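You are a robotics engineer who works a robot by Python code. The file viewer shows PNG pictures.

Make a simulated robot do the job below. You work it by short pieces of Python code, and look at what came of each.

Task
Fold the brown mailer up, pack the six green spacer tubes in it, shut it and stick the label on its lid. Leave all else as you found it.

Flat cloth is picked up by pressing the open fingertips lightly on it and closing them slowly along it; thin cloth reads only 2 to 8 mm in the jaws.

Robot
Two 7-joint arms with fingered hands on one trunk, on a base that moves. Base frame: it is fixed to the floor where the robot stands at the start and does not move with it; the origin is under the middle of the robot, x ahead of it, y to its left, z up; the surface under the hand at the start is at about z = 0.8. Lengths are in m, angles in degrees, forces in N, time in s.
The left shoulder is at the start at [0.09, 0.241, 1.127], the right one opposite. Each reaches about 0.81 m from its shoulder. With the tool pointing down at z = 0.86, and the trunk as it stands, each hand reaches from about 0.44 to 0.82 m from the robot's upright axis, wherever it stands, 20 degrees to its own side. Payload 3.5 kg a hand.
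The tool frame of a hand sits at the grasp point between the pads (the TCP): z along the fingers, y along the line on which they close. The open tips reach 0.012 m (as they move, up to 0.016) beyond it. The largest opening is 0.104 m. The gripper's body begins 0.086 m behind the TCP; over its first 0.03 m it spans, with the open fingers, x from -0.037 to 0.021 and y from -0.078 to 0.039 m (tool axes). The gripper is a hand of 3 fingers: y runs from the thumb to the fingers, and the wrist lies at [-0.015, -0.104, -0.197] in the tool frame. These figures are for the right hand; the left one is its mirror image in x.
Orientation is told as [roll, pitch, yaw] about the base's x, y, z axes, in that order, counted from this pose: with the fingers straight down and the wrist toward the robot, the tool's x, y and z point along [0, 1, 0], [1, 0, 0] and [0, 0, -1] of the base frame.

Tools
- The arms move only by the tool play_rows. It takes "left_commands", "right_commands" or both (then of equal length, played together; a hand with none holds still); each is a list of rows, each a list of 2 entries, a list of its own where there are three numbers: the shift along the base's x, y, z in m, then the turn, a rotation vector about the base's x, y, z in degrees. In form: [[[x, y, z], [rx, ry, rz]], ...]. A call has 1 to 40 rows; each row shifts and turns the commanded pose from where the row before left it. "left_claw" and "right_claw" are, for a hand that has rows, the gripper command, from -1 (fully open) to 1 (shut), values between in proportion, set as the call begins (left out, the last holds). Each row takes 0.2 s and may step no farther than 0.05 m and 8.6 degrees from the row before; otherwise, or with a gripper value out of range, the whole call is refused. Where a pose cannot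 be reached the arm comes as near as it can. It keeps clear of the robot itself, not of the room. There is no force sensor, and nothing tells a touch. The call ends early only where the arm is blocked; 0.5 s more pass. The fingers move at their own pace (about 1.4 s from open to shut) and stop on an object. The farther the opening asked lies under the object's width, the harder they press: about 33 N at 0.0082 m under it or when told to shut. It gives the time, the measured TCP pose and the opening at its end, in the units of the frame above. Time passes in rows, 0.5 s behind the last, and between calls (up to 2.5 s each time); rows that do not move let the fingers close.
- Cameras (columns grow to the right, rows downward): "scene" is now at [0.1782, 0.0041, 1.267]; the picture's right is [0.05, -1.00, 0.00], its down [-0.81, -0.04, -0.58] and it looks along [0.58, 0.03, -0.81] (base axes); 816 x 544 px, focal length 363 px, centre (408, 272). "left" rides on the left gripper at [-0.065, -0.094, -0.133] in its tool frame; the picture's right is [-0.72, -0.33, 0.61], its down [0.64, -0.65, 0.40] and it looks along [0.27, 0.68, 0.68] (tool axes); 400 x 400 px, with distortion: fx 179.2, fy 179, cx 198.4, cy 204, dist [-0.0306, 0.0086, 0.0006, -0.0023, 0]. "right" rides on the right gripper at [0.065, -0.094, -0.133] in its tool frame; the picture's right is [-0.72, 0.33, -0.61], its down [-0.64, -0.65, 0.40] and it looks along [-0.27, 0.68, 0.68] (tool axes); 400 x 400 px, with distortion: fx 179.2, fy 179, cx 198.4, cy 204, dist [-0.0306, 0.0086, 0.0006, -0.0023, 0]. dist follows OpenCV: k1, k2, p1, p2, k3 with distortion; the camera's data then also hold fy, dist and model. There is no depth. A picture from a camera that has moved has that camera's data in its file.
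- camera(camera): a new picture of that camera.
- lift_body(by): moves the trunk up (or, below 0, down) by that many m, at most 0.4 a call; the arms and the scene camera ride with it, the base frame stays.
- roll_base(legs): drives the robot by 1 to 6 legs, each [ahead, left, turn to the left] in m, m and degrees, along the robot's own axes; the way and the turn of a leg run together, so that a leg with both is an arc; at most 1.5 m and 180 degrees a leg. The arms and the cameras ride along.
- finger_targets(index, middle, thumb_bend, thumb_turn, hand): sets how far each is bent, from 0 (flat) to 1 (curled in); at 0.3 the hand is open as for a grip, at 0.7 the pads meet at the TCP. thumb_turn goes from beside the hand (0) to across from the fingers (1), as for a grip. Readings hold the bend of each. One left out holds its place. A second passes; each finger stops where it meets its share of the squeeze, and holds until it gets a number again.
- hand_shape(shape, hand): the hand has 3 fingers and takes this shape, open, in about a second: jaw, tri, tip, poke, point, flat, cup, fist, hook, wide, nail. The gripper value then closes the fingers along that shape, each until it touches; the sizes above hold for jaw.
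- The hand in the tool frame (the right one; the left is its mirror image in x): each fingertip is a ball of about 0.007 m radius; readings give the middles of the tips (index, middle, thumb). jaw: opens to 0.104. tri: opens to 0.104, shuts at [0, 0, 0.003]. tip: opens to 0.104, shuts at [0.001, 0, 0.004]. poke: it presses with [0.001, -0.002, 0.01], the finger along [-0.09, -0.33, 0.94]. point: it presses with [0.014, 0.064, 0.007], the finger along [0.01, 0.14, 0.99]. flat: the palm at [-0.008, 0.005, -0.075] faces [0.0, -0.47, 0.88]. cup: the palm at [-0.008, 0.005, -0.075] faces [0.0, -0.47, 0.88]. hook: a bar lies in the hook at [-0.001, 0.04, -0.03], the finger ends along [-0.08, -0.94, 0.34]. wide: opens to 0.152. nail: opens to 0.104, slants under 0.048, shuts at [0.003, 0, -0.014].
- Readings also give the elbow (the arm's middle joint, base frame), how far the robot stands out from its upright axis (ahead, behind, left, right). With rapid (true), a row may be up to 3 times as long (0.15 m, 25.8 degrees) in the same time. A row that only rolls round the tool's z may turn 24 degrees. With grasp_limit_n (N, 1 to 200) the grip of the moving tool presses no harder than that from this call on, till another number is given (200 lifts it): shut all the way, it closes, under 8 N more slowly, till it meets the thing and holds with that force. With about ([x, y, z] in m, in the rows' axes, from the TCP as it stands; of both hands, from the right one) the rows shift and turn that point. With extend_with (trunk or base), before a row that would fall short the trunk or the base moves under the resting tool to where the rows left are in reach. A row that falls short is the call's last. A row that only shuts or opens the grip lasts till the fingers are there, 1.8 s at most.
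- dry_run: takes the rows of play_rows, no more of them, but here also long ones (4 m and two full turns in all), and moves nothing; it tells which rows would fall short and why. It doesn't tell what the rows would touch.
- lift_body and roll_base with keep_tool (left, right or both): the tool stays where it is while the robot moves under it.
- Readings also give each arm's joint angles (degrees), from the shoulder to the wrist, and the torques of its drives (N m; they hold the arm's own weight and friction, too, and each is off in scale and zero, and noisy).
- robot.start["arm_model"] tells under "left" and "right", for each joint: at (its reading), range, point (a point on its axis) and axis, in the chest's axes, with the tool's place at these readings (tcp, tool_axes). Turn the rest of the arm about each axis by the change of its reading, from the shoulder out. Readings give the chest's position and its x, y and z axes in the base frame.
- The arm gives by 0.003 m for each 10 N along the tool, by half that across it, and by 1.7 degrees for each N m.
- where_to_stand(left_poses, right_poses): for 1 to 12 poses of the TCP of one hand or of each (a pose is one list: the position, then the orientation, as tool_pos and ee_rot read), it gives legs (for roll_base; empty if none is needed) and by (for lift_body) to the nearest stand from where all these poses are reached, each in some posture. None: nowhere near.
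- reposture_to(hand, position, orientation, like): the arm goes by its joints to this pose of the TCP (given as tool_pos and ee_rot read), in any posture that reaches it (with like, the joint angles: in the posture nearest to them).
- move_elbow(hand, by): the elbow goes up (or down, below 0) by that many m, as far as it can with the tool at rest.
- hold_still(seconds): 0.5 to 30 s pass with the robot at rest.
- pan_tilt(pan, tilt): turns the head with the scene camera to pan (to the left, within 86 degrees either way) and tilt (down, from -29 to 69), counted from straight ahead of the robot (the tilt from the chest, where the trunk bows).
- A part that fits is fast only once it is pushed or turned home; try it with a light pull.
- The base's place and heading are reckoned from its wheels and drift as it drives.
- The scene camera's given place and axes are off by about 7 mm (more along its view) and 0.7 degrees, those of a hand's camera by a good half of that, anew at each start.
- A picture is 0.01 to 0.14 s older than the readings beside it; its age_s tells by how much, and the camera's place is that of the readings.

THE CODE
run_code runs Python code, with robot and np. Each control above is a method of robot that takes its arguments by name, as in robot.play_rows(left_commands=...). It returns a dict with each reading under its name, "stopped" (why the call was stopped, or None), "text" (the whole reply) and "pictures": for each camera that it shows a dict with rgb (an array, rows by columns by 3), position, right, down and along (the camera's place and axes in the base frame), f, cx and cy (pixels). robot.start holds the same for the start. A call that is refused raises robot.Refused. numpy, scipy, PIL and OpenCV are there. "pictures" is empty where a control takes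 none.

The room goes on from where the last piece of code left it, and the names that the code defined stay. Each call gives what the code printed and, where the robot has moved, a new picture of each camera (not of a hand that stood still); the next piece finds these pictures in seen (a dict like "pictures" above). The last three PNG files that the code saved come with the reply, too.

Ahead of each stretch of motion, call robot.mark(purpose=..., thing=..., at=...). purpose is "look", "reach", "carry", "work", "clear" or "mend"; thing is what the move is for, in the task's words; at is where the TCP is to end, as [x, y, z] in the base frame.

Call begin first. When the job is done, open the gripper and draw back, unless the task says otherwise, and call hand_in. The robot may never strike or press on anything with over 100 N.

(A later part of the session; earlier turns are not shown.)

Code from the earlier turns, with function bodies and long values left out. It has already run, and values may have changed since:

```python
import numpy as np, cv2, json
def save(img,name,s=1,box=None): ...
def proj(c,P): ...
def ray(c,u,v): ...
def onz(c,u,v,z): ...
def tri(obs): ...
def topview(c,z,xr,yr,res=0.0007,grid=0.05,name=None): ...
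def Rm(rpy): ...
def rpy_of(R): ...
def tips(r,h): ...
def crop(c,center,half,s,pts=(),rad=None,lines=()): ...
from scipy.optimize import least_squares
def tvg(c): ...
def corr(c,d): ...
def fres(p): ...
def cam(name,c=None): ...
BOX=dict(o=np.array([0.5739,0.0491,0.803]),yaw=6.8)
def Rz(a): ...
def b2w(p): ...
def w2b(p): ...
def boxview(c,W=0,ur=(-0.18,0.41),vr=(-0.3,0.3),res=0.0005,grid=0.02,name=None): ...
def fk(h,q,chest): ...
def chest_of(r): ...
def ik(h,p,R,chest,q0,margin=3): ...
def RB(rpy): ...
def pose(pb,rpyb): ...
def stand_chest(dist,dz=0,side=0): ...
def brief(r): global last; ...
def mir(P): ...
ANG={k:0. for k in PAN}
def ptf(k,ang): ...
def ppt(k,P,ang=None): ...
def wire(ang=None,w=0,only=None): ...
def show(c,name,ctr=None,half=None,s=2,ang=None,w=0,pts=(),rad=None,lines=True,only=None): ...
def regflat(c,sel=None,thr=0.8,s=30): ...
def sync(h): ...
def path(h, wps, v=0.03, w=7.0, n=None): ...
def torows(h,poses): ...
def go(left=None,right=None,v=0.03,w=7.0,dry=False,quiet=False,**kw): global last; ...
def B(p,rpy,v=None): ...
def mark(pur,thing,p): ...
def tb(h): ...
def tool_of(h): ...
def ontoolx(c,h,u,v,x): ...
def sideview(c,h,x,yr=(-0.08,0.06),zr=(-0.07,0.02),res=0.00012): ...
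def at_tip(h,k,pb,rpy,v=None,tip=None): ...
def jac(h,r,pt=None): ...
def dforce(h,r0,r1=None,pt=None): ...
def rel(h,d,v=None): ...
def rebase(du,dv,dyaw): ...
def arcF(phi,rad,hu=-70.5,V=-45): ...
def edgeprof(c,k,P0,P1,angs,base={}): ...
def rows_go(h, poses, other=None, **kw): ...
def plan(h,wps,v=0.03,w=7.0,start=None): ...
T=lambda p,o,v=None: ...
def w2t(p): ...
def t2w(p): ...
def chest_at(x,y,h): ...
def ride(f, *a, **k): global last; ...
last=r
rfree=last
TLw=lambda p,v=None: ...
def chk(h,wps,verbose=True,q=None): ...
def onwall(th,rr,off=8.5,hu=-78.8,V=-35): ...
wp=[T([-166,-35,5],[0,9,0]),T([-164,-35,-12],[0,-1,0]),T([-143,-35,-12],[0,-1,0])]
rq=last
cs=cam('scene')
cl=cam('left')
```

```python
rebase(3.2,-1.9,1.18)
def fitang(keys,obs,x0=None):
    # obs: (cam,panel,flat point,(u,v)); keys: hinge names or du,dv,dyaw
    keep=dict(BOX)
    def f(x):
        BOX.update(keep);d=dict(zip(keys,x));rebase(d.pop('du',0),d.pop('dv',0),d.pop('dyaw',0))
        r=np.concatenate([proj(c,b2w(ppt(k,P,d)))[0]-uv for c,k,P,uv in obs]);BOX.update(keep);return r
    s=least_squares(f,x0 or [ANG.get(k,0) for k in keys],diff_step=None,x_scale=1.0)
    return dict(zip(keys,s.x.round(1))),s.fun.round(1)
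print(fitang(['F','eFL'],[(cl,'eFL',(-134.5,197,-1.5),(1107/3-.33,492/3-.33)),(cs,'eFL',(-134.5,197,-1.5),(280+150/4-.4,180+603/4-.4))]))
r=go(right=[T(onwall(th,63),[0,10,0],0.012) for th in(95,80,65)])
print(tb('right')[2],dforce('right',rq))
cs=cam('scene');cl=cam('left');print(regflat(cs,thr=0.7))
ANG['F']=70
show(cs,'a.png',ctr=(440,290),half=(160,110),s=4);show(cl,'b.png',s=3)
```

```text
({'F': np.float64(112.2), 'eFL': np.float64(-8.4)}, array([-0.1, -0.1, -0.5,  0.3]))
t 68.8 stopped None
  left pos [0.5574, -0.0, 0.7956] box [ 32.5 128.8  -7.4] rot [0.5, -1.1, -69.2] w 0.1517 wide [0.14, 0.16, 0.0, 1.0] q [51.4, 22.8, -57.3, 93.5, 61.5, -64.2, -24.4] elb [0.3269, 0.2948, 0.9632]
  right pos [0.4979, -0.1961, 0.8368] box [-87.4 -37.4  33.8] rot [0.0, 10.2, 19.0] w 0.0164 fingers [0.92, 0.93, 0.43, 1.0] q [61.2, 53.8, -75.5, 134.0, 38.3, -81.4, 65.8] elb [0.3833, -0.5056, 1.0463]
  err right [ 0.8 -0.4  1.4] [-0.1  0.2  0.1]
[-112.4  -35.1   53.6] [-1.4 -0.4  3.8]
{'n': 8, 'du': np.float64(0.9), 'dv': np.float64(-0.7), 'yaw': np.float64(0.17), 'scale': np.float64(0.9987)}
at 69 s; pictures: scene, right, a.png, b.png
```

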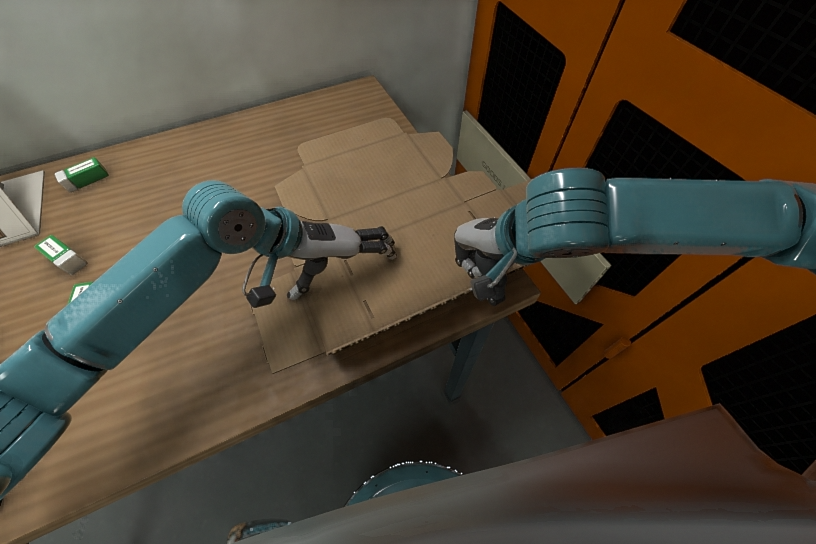

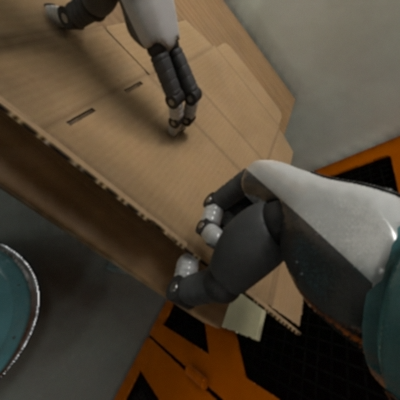

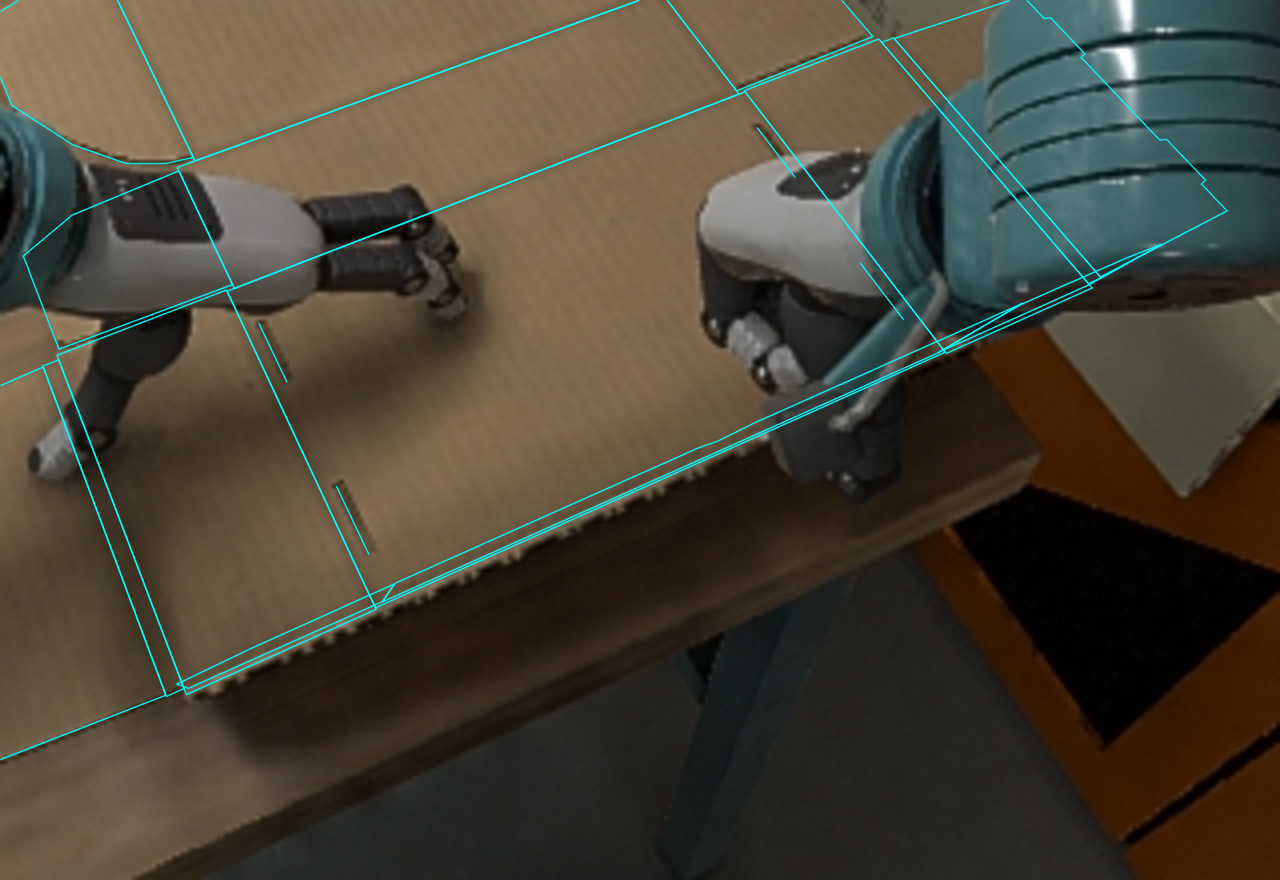

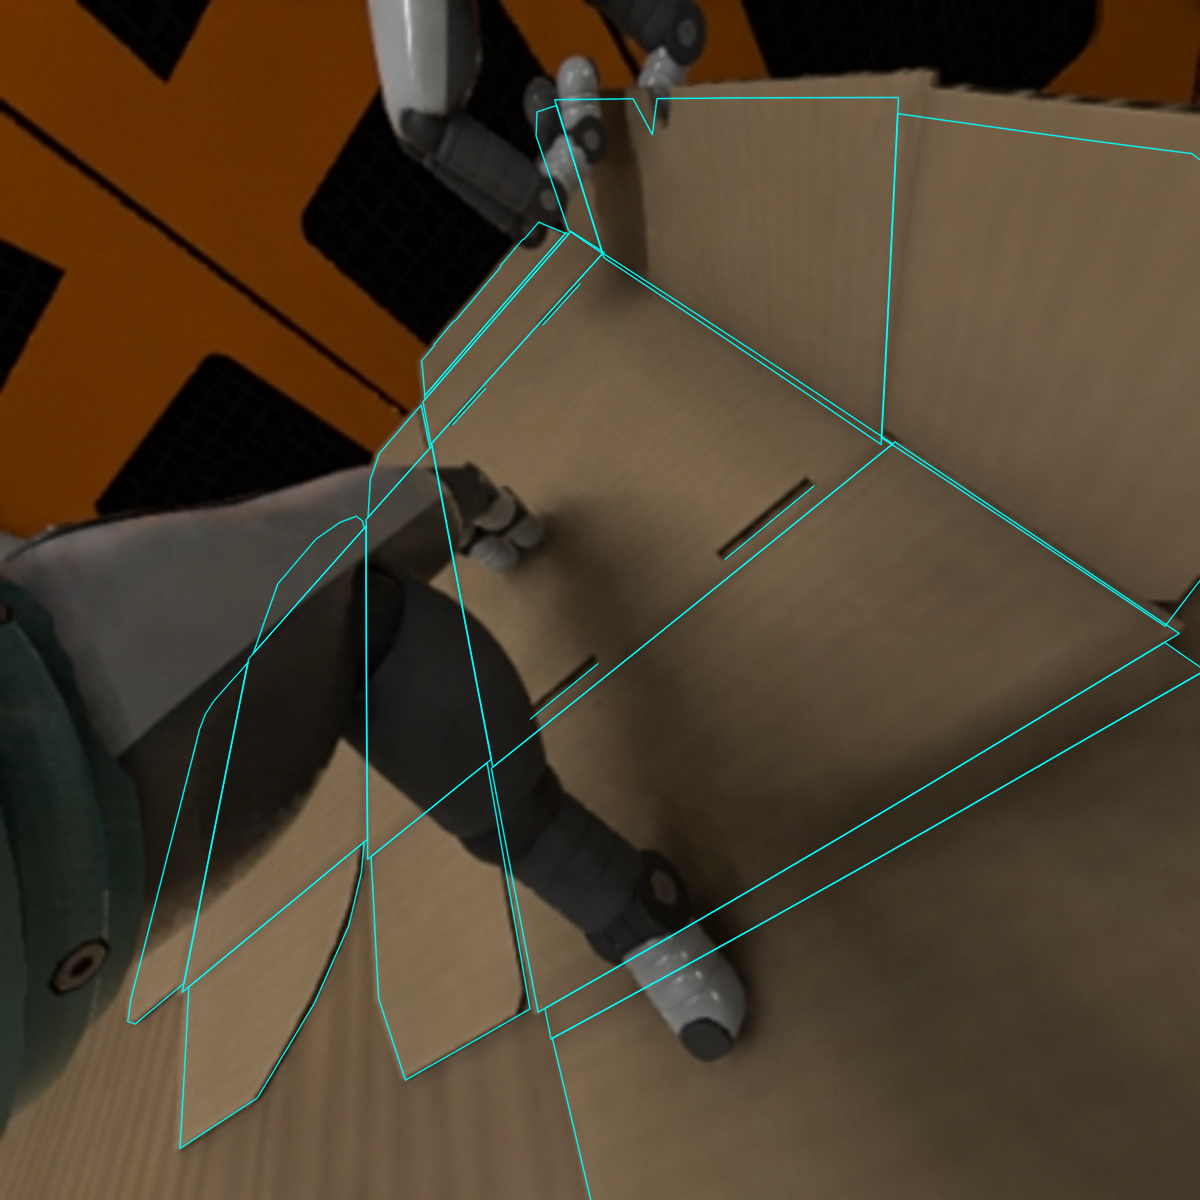

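```python
rebase(0.9,-0.7,0.17)
r=go(right=[T(onwall(th,63),[0,10,0],0.012) for th in(52,38)])
print(tb('right')[2],dforce('right',rq))
cs=cam('scene');cl=cam('left')
an=np.arange(25,75,1.5)
print(np.c_[an,edgeprof(cs,'F',(-151.7,20,-1.5),(-151.7,120,-1.5),an),edgeprof(cl,'F',(-151.7,20,-1.5),(-151.7,120,-1.5),an)].round(0).T)
ANG['F']=50
show(cs,'a.png',ctr=(440,290),half=(160,110),s=4);show(cl,'b.png',s=3)
```

```text
t 69.9 stopped None
  left pos [0.557, -0.0009, 0.794] box [ 31.3 128.7  -9. ] rot [0.5, -1.1, -69.5] w 0.152 wide [0.14, 0.16, 0.0, 1.0] q [51.3, 22.8, -57.3, 93.5, 61.6, -64.1, -24.6] elb [0.3309, 0.2963, 0.9631]
  right pos [0.4806, -0.2052, 0.8143] box [-107.7  -39.4   11.3] rot [0.1, 10.3, 19.0] w 0.0157 fingers [0.92, 0.93, 0.43, 1.0] q [57.3, 55.6, -77.3, 135.4, 33.4, -79.3, 67.2] elb [0.3683, -0.5147, 1.0389]
  err right [ 1.  -2.4  0.3] [-0.   0.3 -0.1]
[-132.7  -37.    31.2] [-2.9 -0.3  4.8]
[[ 25.  26.  28.  30.  31.  32.  34.  36.  37.  38.  40.  42.  43.  44.
   46.  48.  49.  50.  52.  54.  55.  56.  58.  60.  61.  62.  64.  66.
   67.  68.  70.  72.  73.  74.]
 [ 26.  24.  22.  23.  23.  22.  21.  20.  19.  19.  18.  16.  15.  15.
   17.  36.  86. 107. 104. 104. 103. 103. 104. 104. 103. 101.  99.  97.
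   89.  80.  85.  90.  92.  93.]
 [ 99.  99.  99.  99.  99.  99.  99.  99.  99.  99.  99.  98.  97.  98.
   99. 100. 100. 100. 100. 100.  99.  99.  99.  97.  96.  95.  94.  92.
   90.  88.  85.  82.  79.  79.]]
at 70 s; pictures: scene, right, a.png, b.png
```

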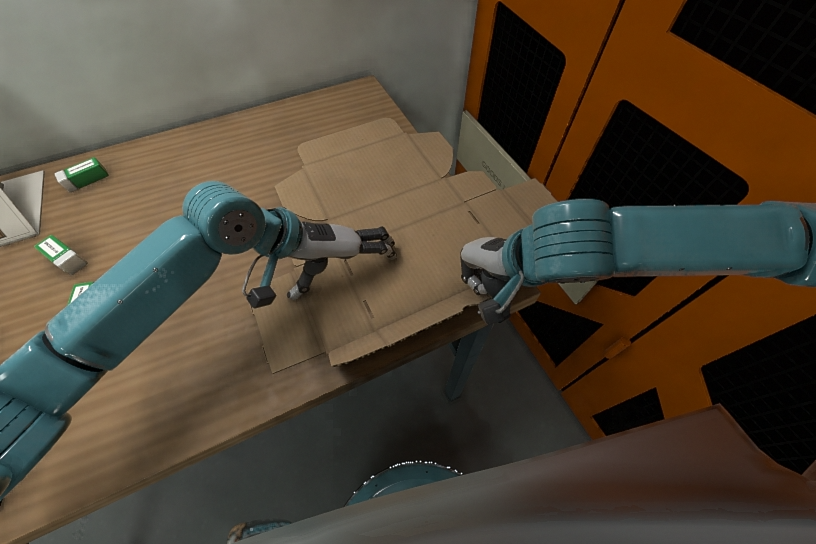

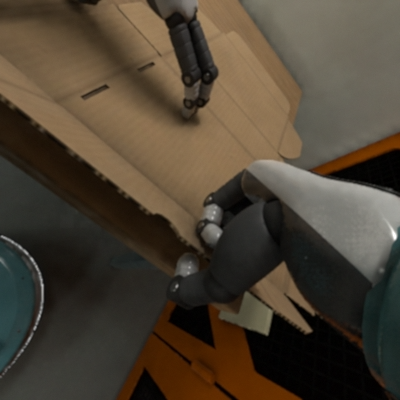

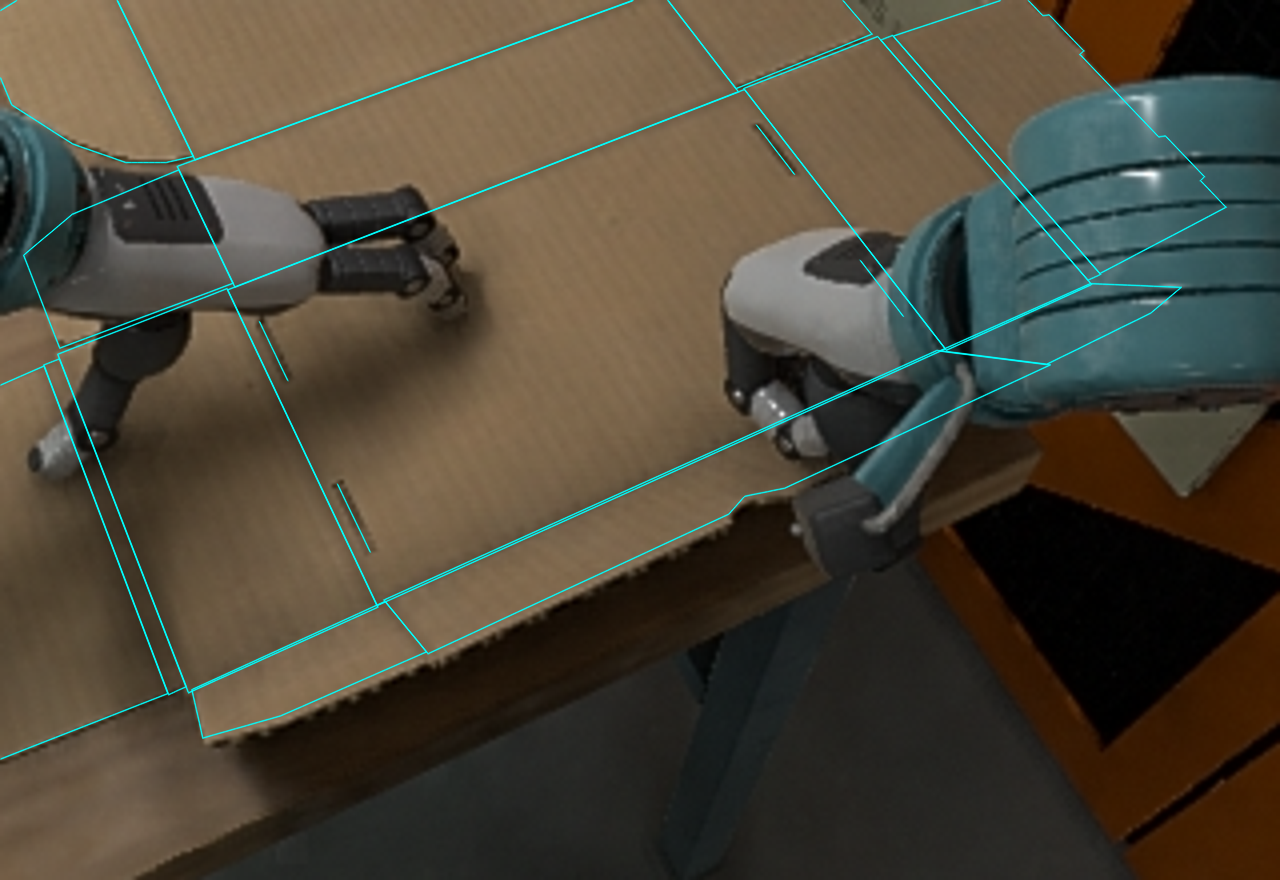

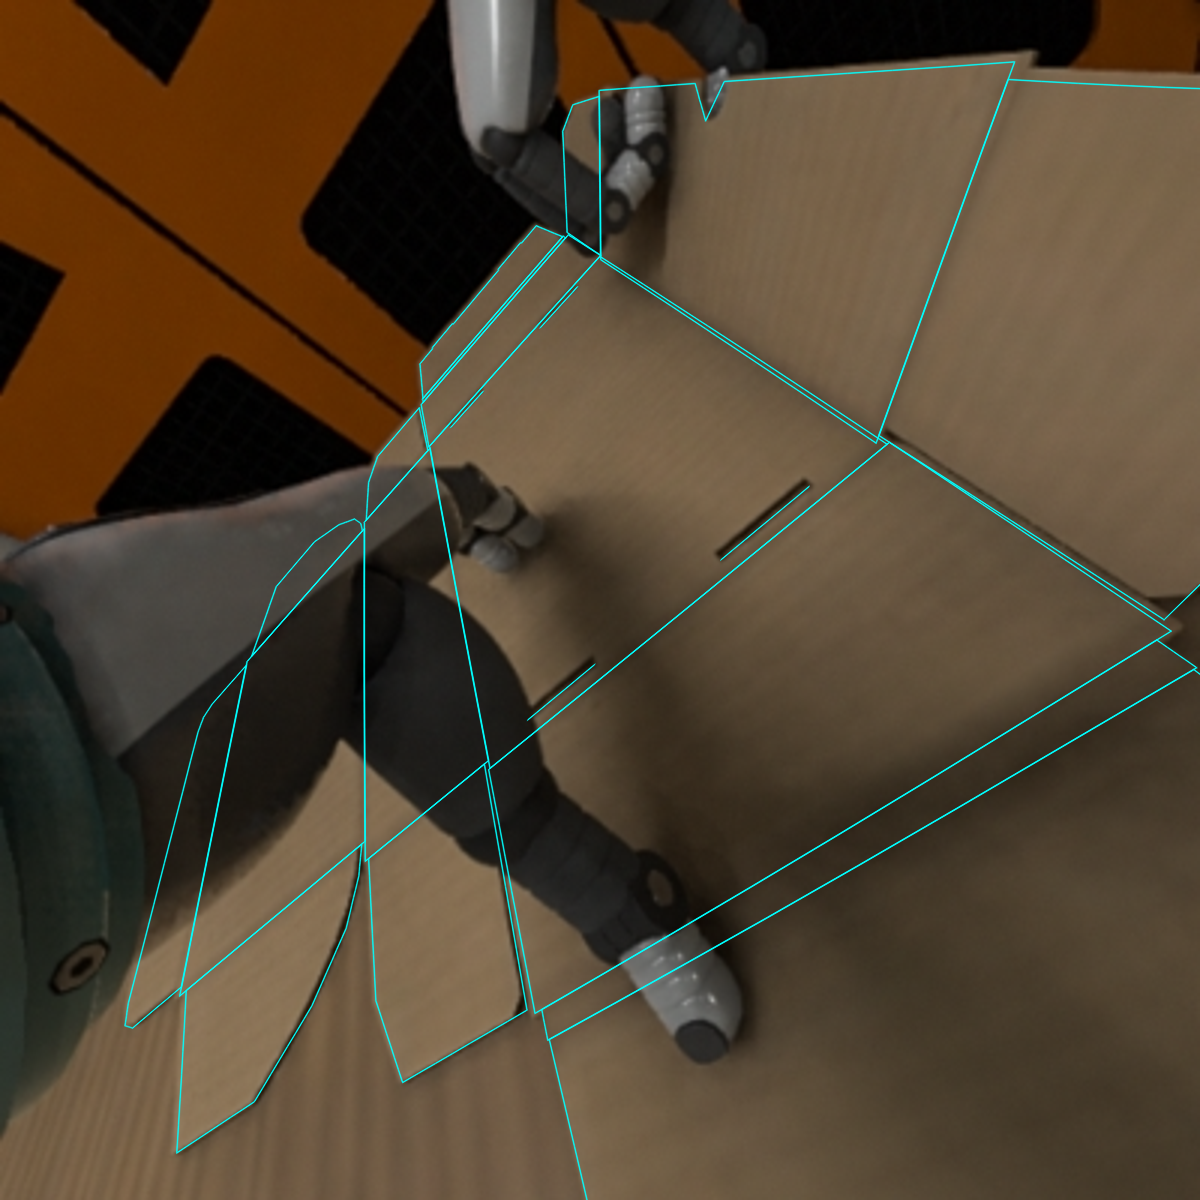

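```python
mark("work","brown mailer: crease the front wall so it stands",T(onwall(150,60,10),[0,0,0])[0])
wp=[T(onwall(th,62,8.5+1.5*np.clip((th-90)/40,0,1)),[0,10-10*np.clip((th-100)/50,0,1),0],0.016) for th in np.arange(50,151,12.5)]
print(chk('right',wp[::2],False))
r=go(left=[rel('left',[0,0,-3],0.002),rel('left',[0,0,-3.1],0.0001/8)],right=wp)
print(tb('right')[2],dforce('right',rq),dforce('left',rfree))
cs=cam('scene');cl=cam('left');print(regflat(cs,thr=0.7))
ANG['F']=148
show(cs,'a.png',ctr=(440,290),half=(160,110),s=4);show(cl,'b.png',s=3)
```

```text
0.00048786897787253417
t 72.5 stopped None
  left pos [0.5565, -0.0006, 0.7942] box [ 30.9 129.1  -8.8] rot [0.7, -1.4, -69.7] w 0.1519 wide [0.14, 0.16, 0.0, 1.0] q [51.2, 22.8, -57.3, 93.1, 61.9, -63.6, -25.6] elb [0.3281, 0.2956, 0.9642]
  right pos [0.5784, -0.1684, 0.8332] box [ -3.3 -36.6  30.2] rot [0.2, 0.4, 19.4] w 0.0174 fingers [0.92, 0.93, 0.41, 1.0] q [61.7, 47.6, -74.6, 121.0, 30.5, -72.1, 62.0] elb [0.3975, -0.482, 1.0402]
  err left [ 1.9 -2.8 14.3] [-1.1 -1.1  0.6]
  err right [-1.2  0.4  7. ] [0.1 0.4 0.3]
[-33.2 -36.   45.9] [14.   1.4 -8.8] [ -1.   -3.6 -21.5]
{'n': 6, 'du': np.float64(3.8), 'dv': np.float64(-0.0), 'yaw': np.float64(0.63), 'scale': np.float64(0.9954)}
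at 72 s; pictures: scene, right, a.png, b.png
```

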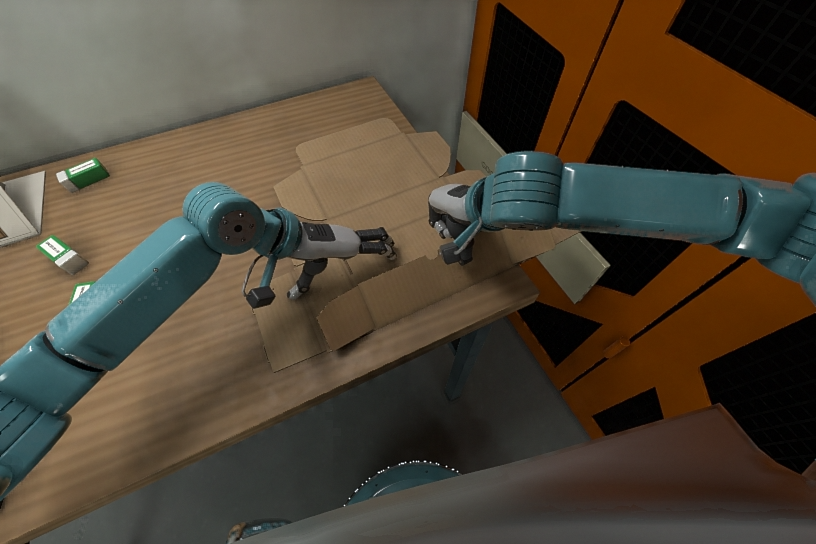

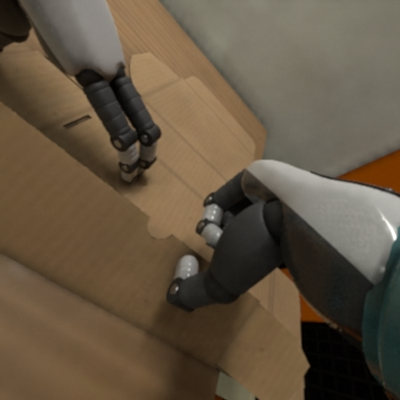

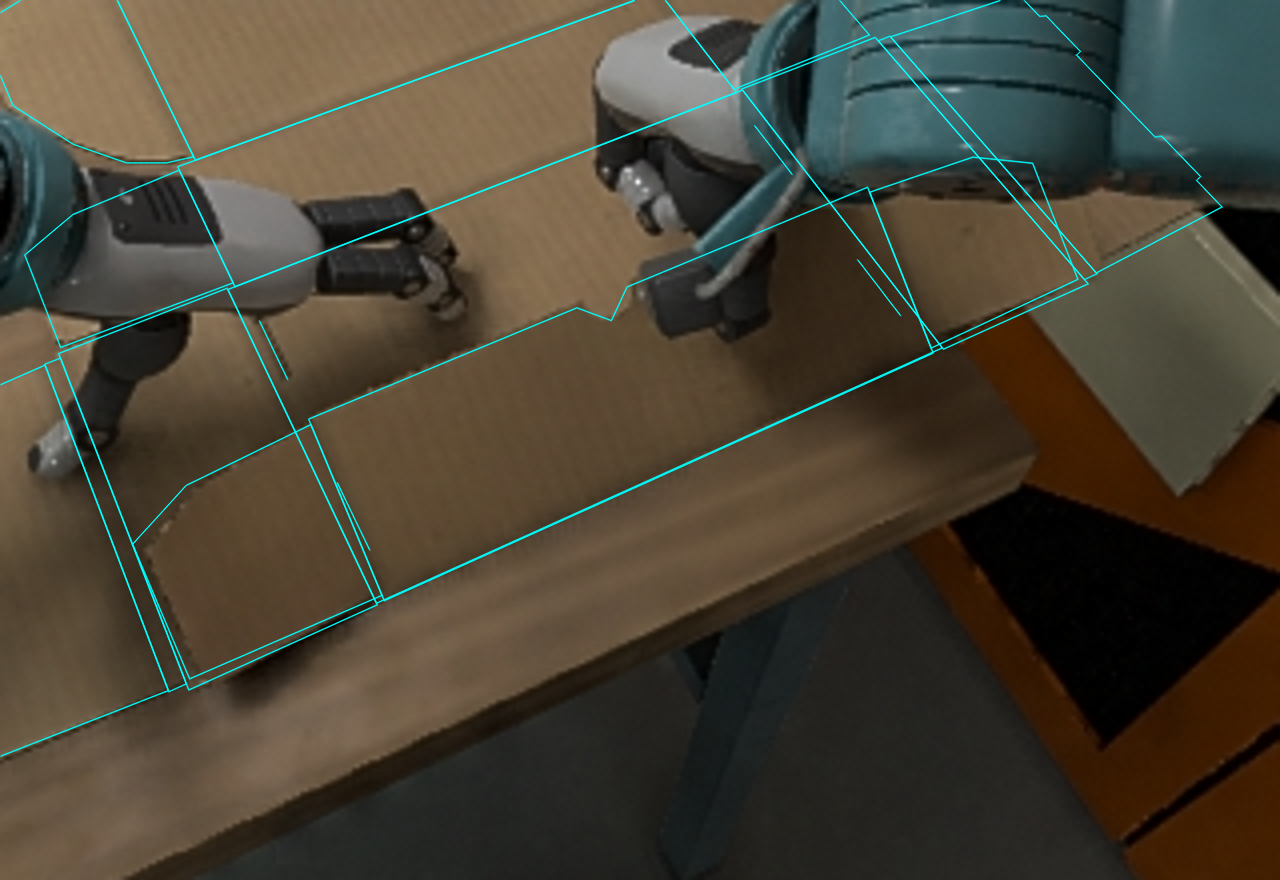

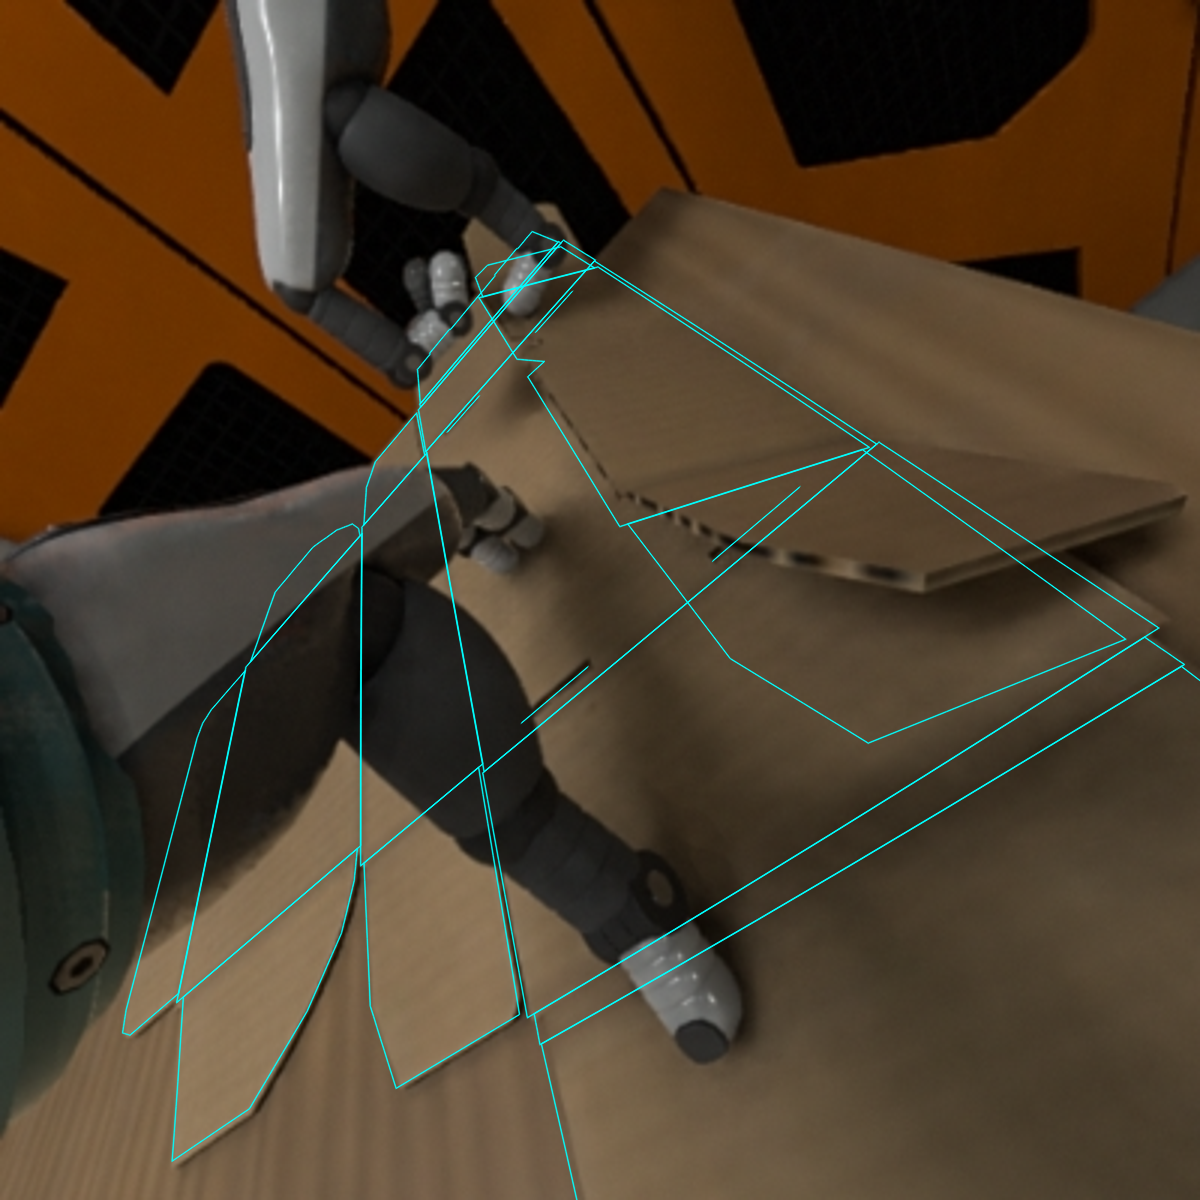

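```python
rebase(2.5,0,0.5)
px=lambda x,y,s=3,o=(0,0): (o[0]+(x+.5)/s-.5,o[1]+(y+.5)/s-.5)
print(fitang(['F','eFL'],[(cl,'F',(-151.7,122.3,-1.5),px(619,495)),(cl,'eFL',(-134.5,197,-1.5),px(923,581)),(cl,'eFL',(-82,197,-1.5),px(1183,502))]))
r=go(right=[T(onwall(th,62,9.5),[0,p,0],0.014) for th,p in((135,3),(120,6),(105,9),(90,10),(75,10),(62,8))])
print(tb('right')[2],dforce('right',rq))
cs=cam('scene');cl=cam('left');print(regflat(cs,thr=0.7))
ANG['F']=75
show(cs,'a.png',ctr=(440,290),half=(160,110),s=4);show(cl,'b.png',s=3)
```

```text
({'F': np.float64(140.7), 'eFL': np.float64(-18.3)}, array([-2.5, -0.5, -2. ,  0.3,  5.2,  1.3]))
t 74.9 stopped None
  left pos [0.5556, 0.0004, 0.7946] box [ 29.  130.1  -8.4] rot [0.6, -1.4, -70.0] w 0.1519 wide [0.14, 0.16, 0.0, 1.0] q [51.2, 22.9, -57.3, 93.2, 62.1, -63.7, -25.7] elb [0.3288, 0.2967, 0.9633]
  right pos [0.4989, -0.1974, 0.8344] box [-90.7 -37.2  31.4] rot [0.0, 8.1, 19.9] w 0.0159 fingers [0.92, 0.93, 0.44, 1.0] q [60.1, 55.0, -76.1, 134.3, 35.4, -78.9, 65.4] elb [0.3773, -0.5144, 1.0491]
  err right [-0.1 -0.2  1.4] [-0.   0.1  0.3]
[-116.1  -35.3   50.5] [-2.3  0.   4.1]
{'n': 8, 'du': np.float64(0.8), 'dv': np.float64(-0.3), 'yaw': np.float64(0.08), 'scale': np.float64(0.9973)}
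at 75 s; pictures: scene, right, a.png, b.png
```

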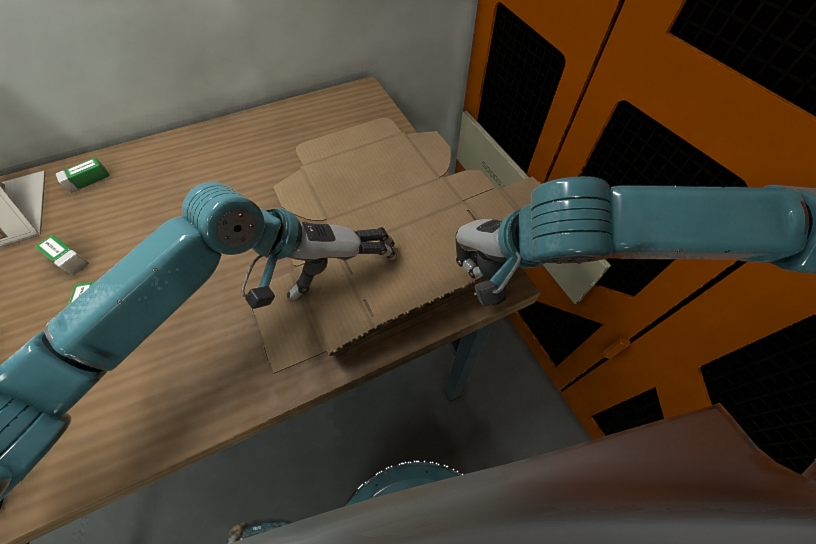

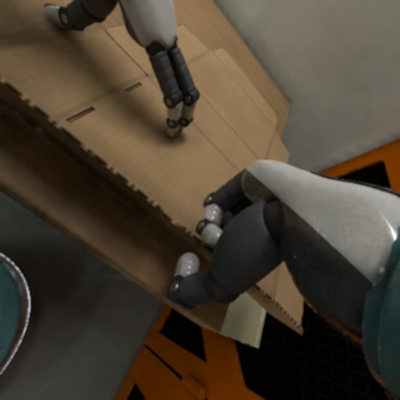

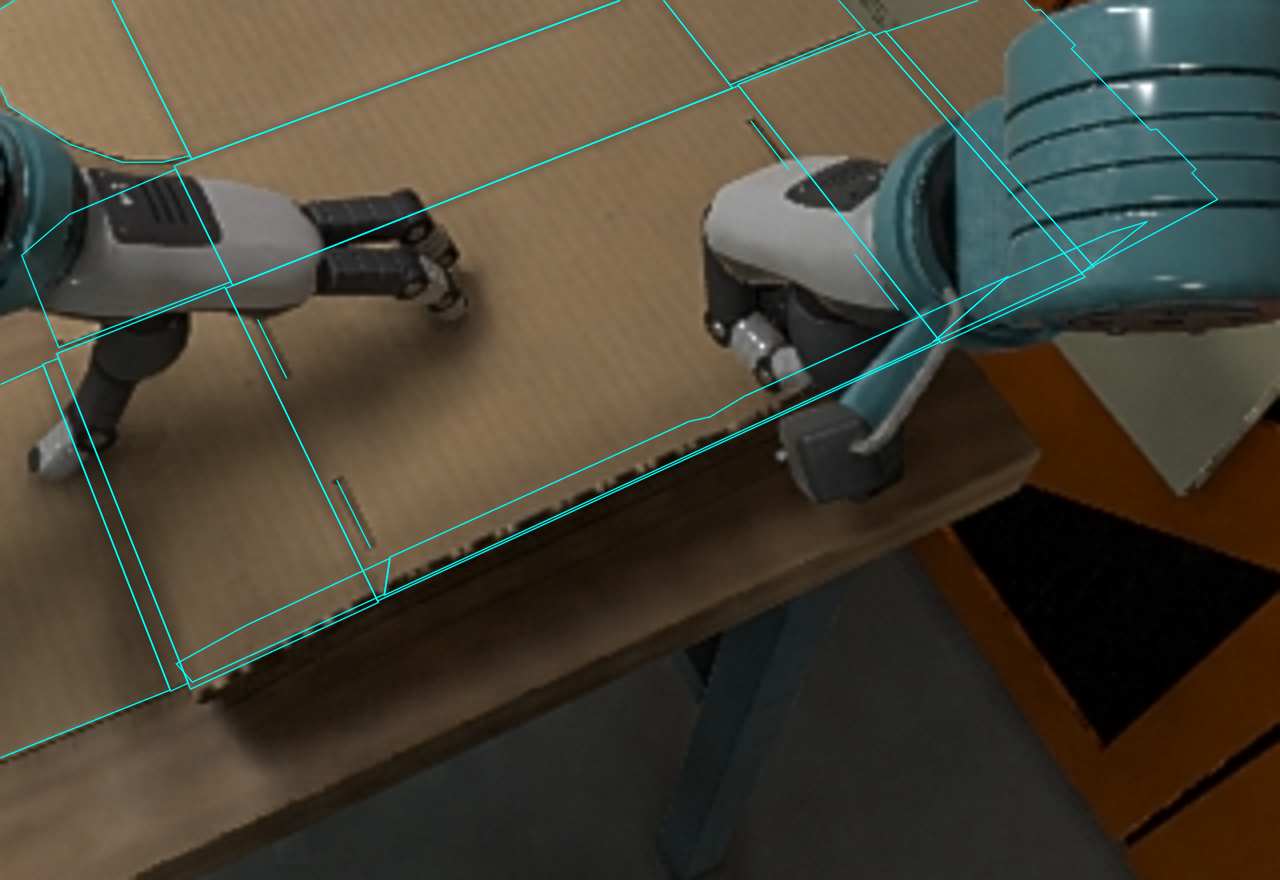

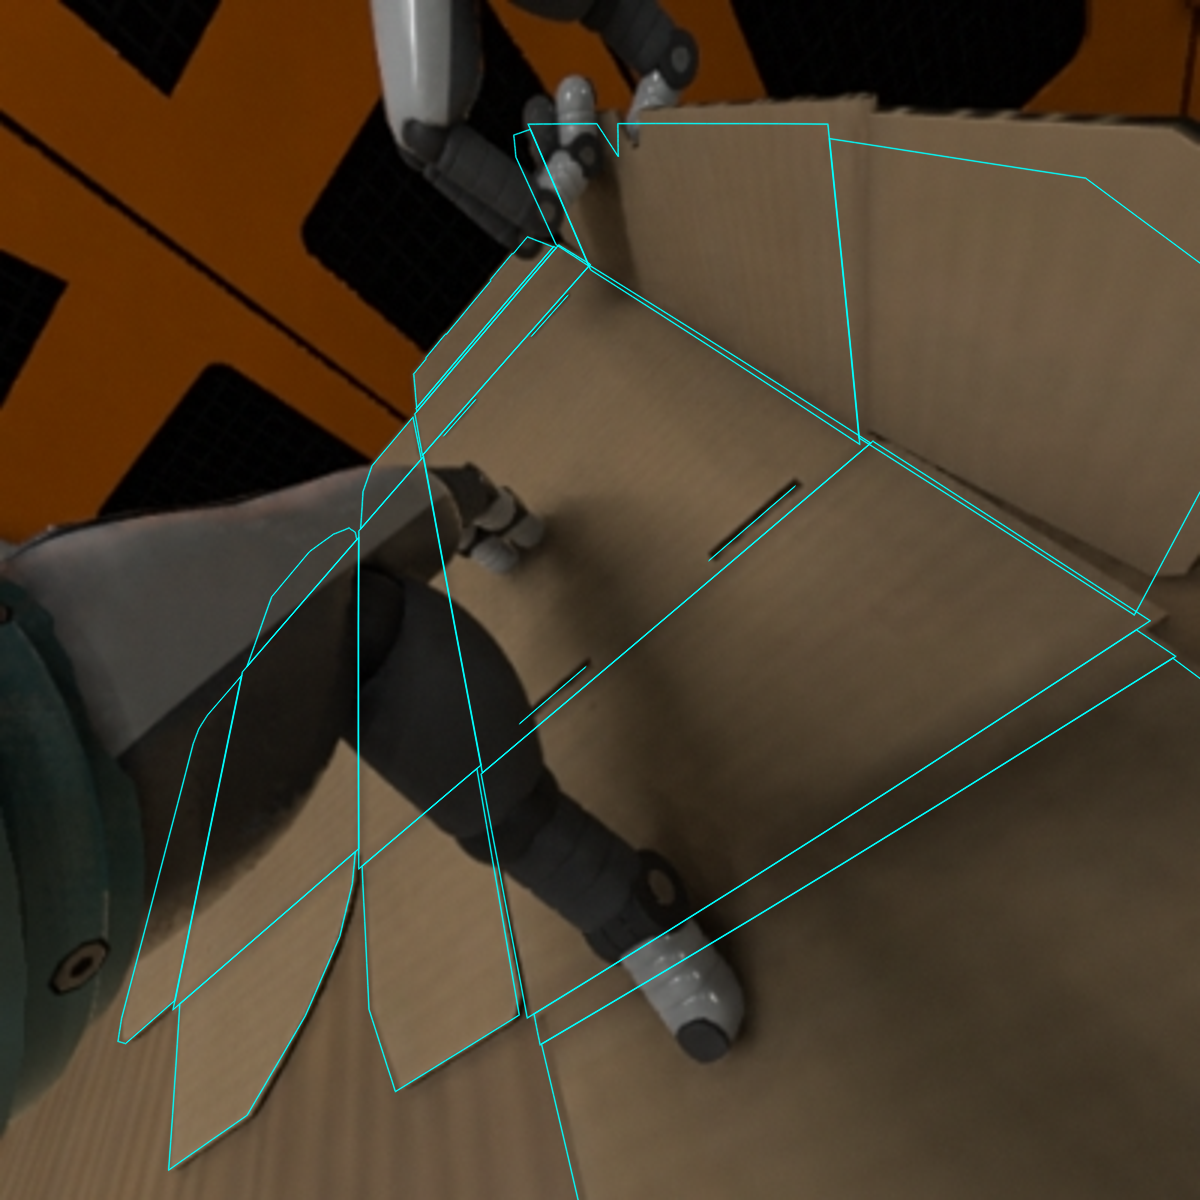

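```python
rebase(0.4,-0.3,0.05)
cr=cam('right')
print(fitang(['F','eFL'],[(cl,'F',(-151.7,122.3,-1.5),px(873,97)),(cl,'eFL',(-146.5,172,-1.5),px(1178,123)),(cs,'eFL',(-134.5,197,-1.5),px(200,697,4,(280,180)))],[70,-5]))
ANG['F']=70
show(cr,'a.png',s=3,pts=tips(last,'right'),rad=0.007)
show(cl,'b.png',ctr=(205,40),half=(50,40),s=12,pts=tips(last,'right'),rad=0.007)
```

```text
({'F': np.float64(68.5), 'eFL': np.float64(-4.4)}, array([-0.1, -0. ,  0.1,  0.3, -1.6,  1. ]))
at 75 s; pictures: a.png, b.png
```

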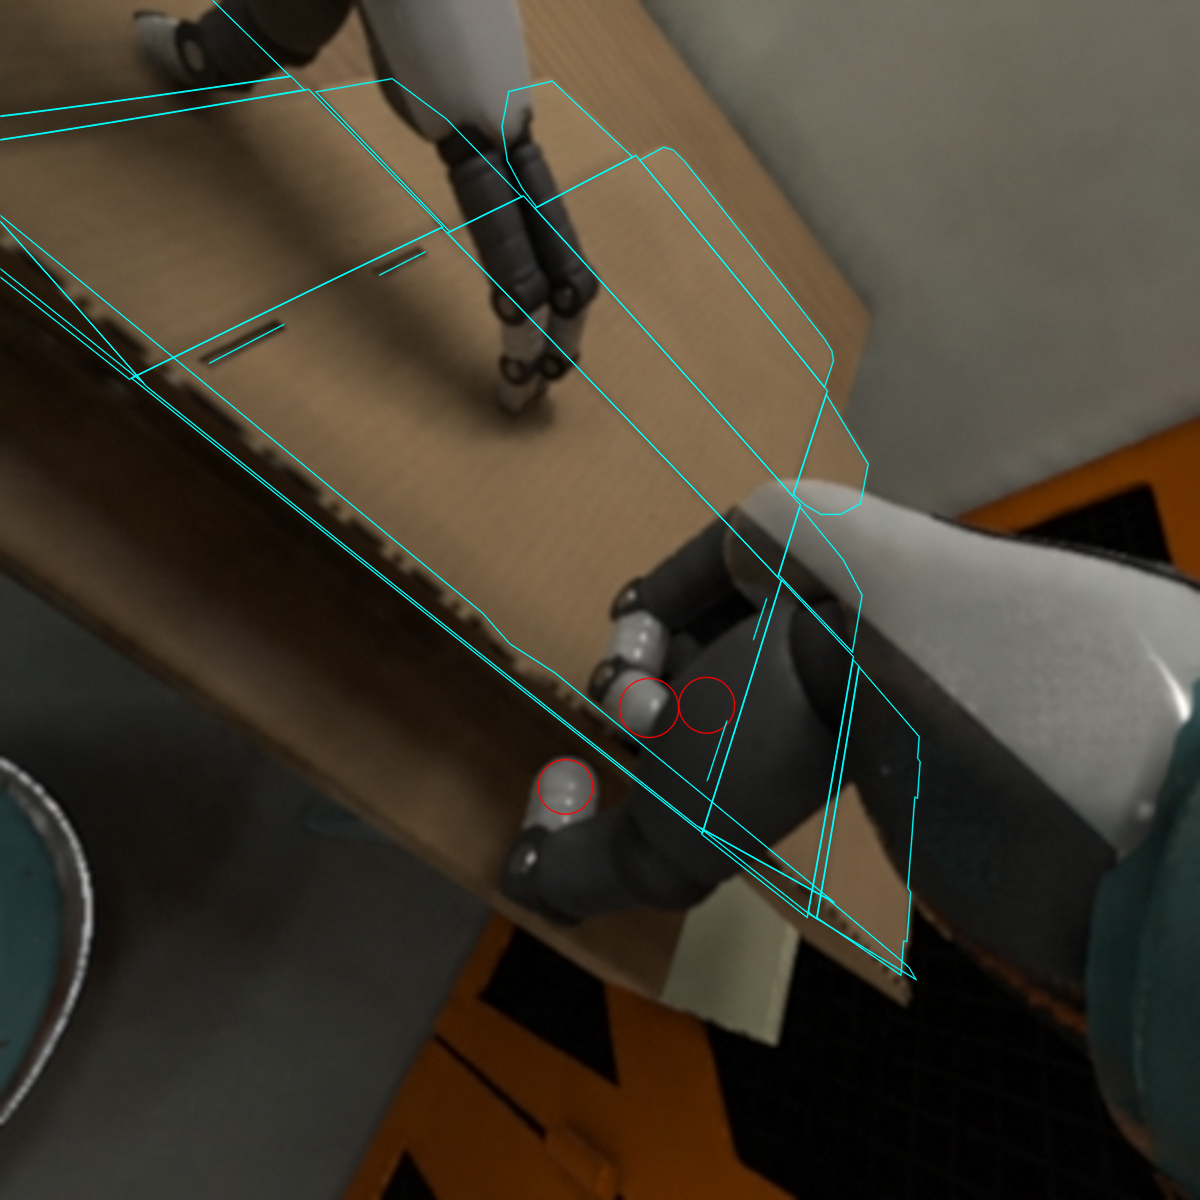

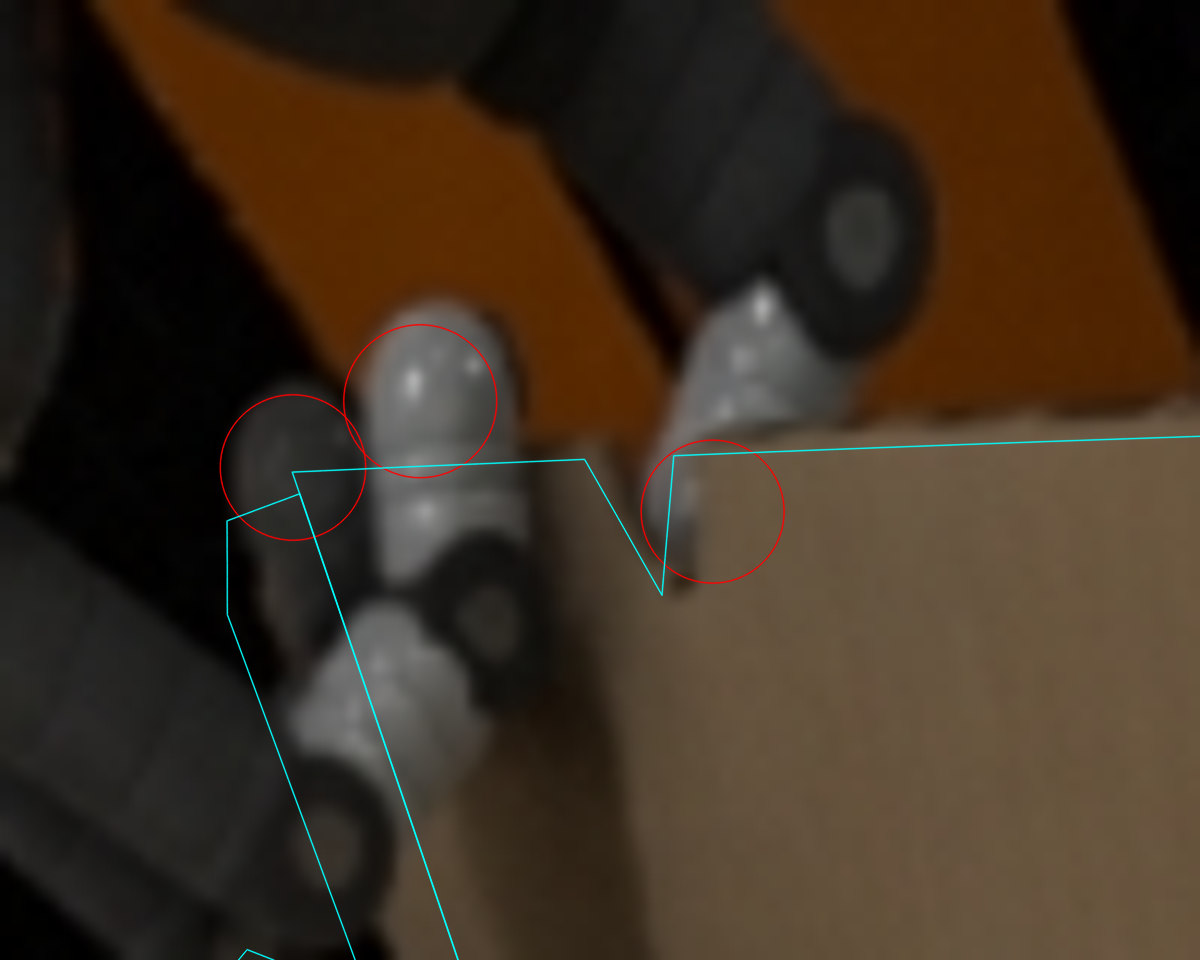

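```python
mark("clear","brown mailer: front wall",T([-105,-45,100],[0,10,0])[0])
r=go(right=[T([-114,-35,72],[0,9,0],0.012),T([-105,-45,100],[0,10,0],0.02)])
cs=cam('scene');cl=cam('left')
ANG['F']=80
show(cs,'a.png',ctr=(440,290),half=(160,110),s=4);show(cl,'b.png',s=3)
```

```text
t 76.2 stopped None
  left pos [0.5555, 0.0004, 0.7946] box [ 28.7 130.4  -8.4] rot [0.6, -1.4, -70.1] w 0.1519 wide [0.14, 0.16, 0.0, 1.0] q [51.2, 22.9, -57.3, 93.2, 62.1, -63.7, -25.8] elb [0.3288, 0.2967, 0.9633]
  right pos [0.5137, -0.2046, 0.8848] box [-79.6 -48.6  81.8] rot [-0.1, 9.7, 19.7] w 0.0159 fingers [0.92, 0.93, 0.44, 1.0] q [66.9, 55.3, -70.4, 134.7, 48.2, -84.2, 61.9] elb [0.3855, -0.5092, 1.0709]
  err right [ 0.4 -1.6  1.4] [ 0.  -0.3  0.1]
at 76 s; pictures: scene, right, a.png, b.png
```

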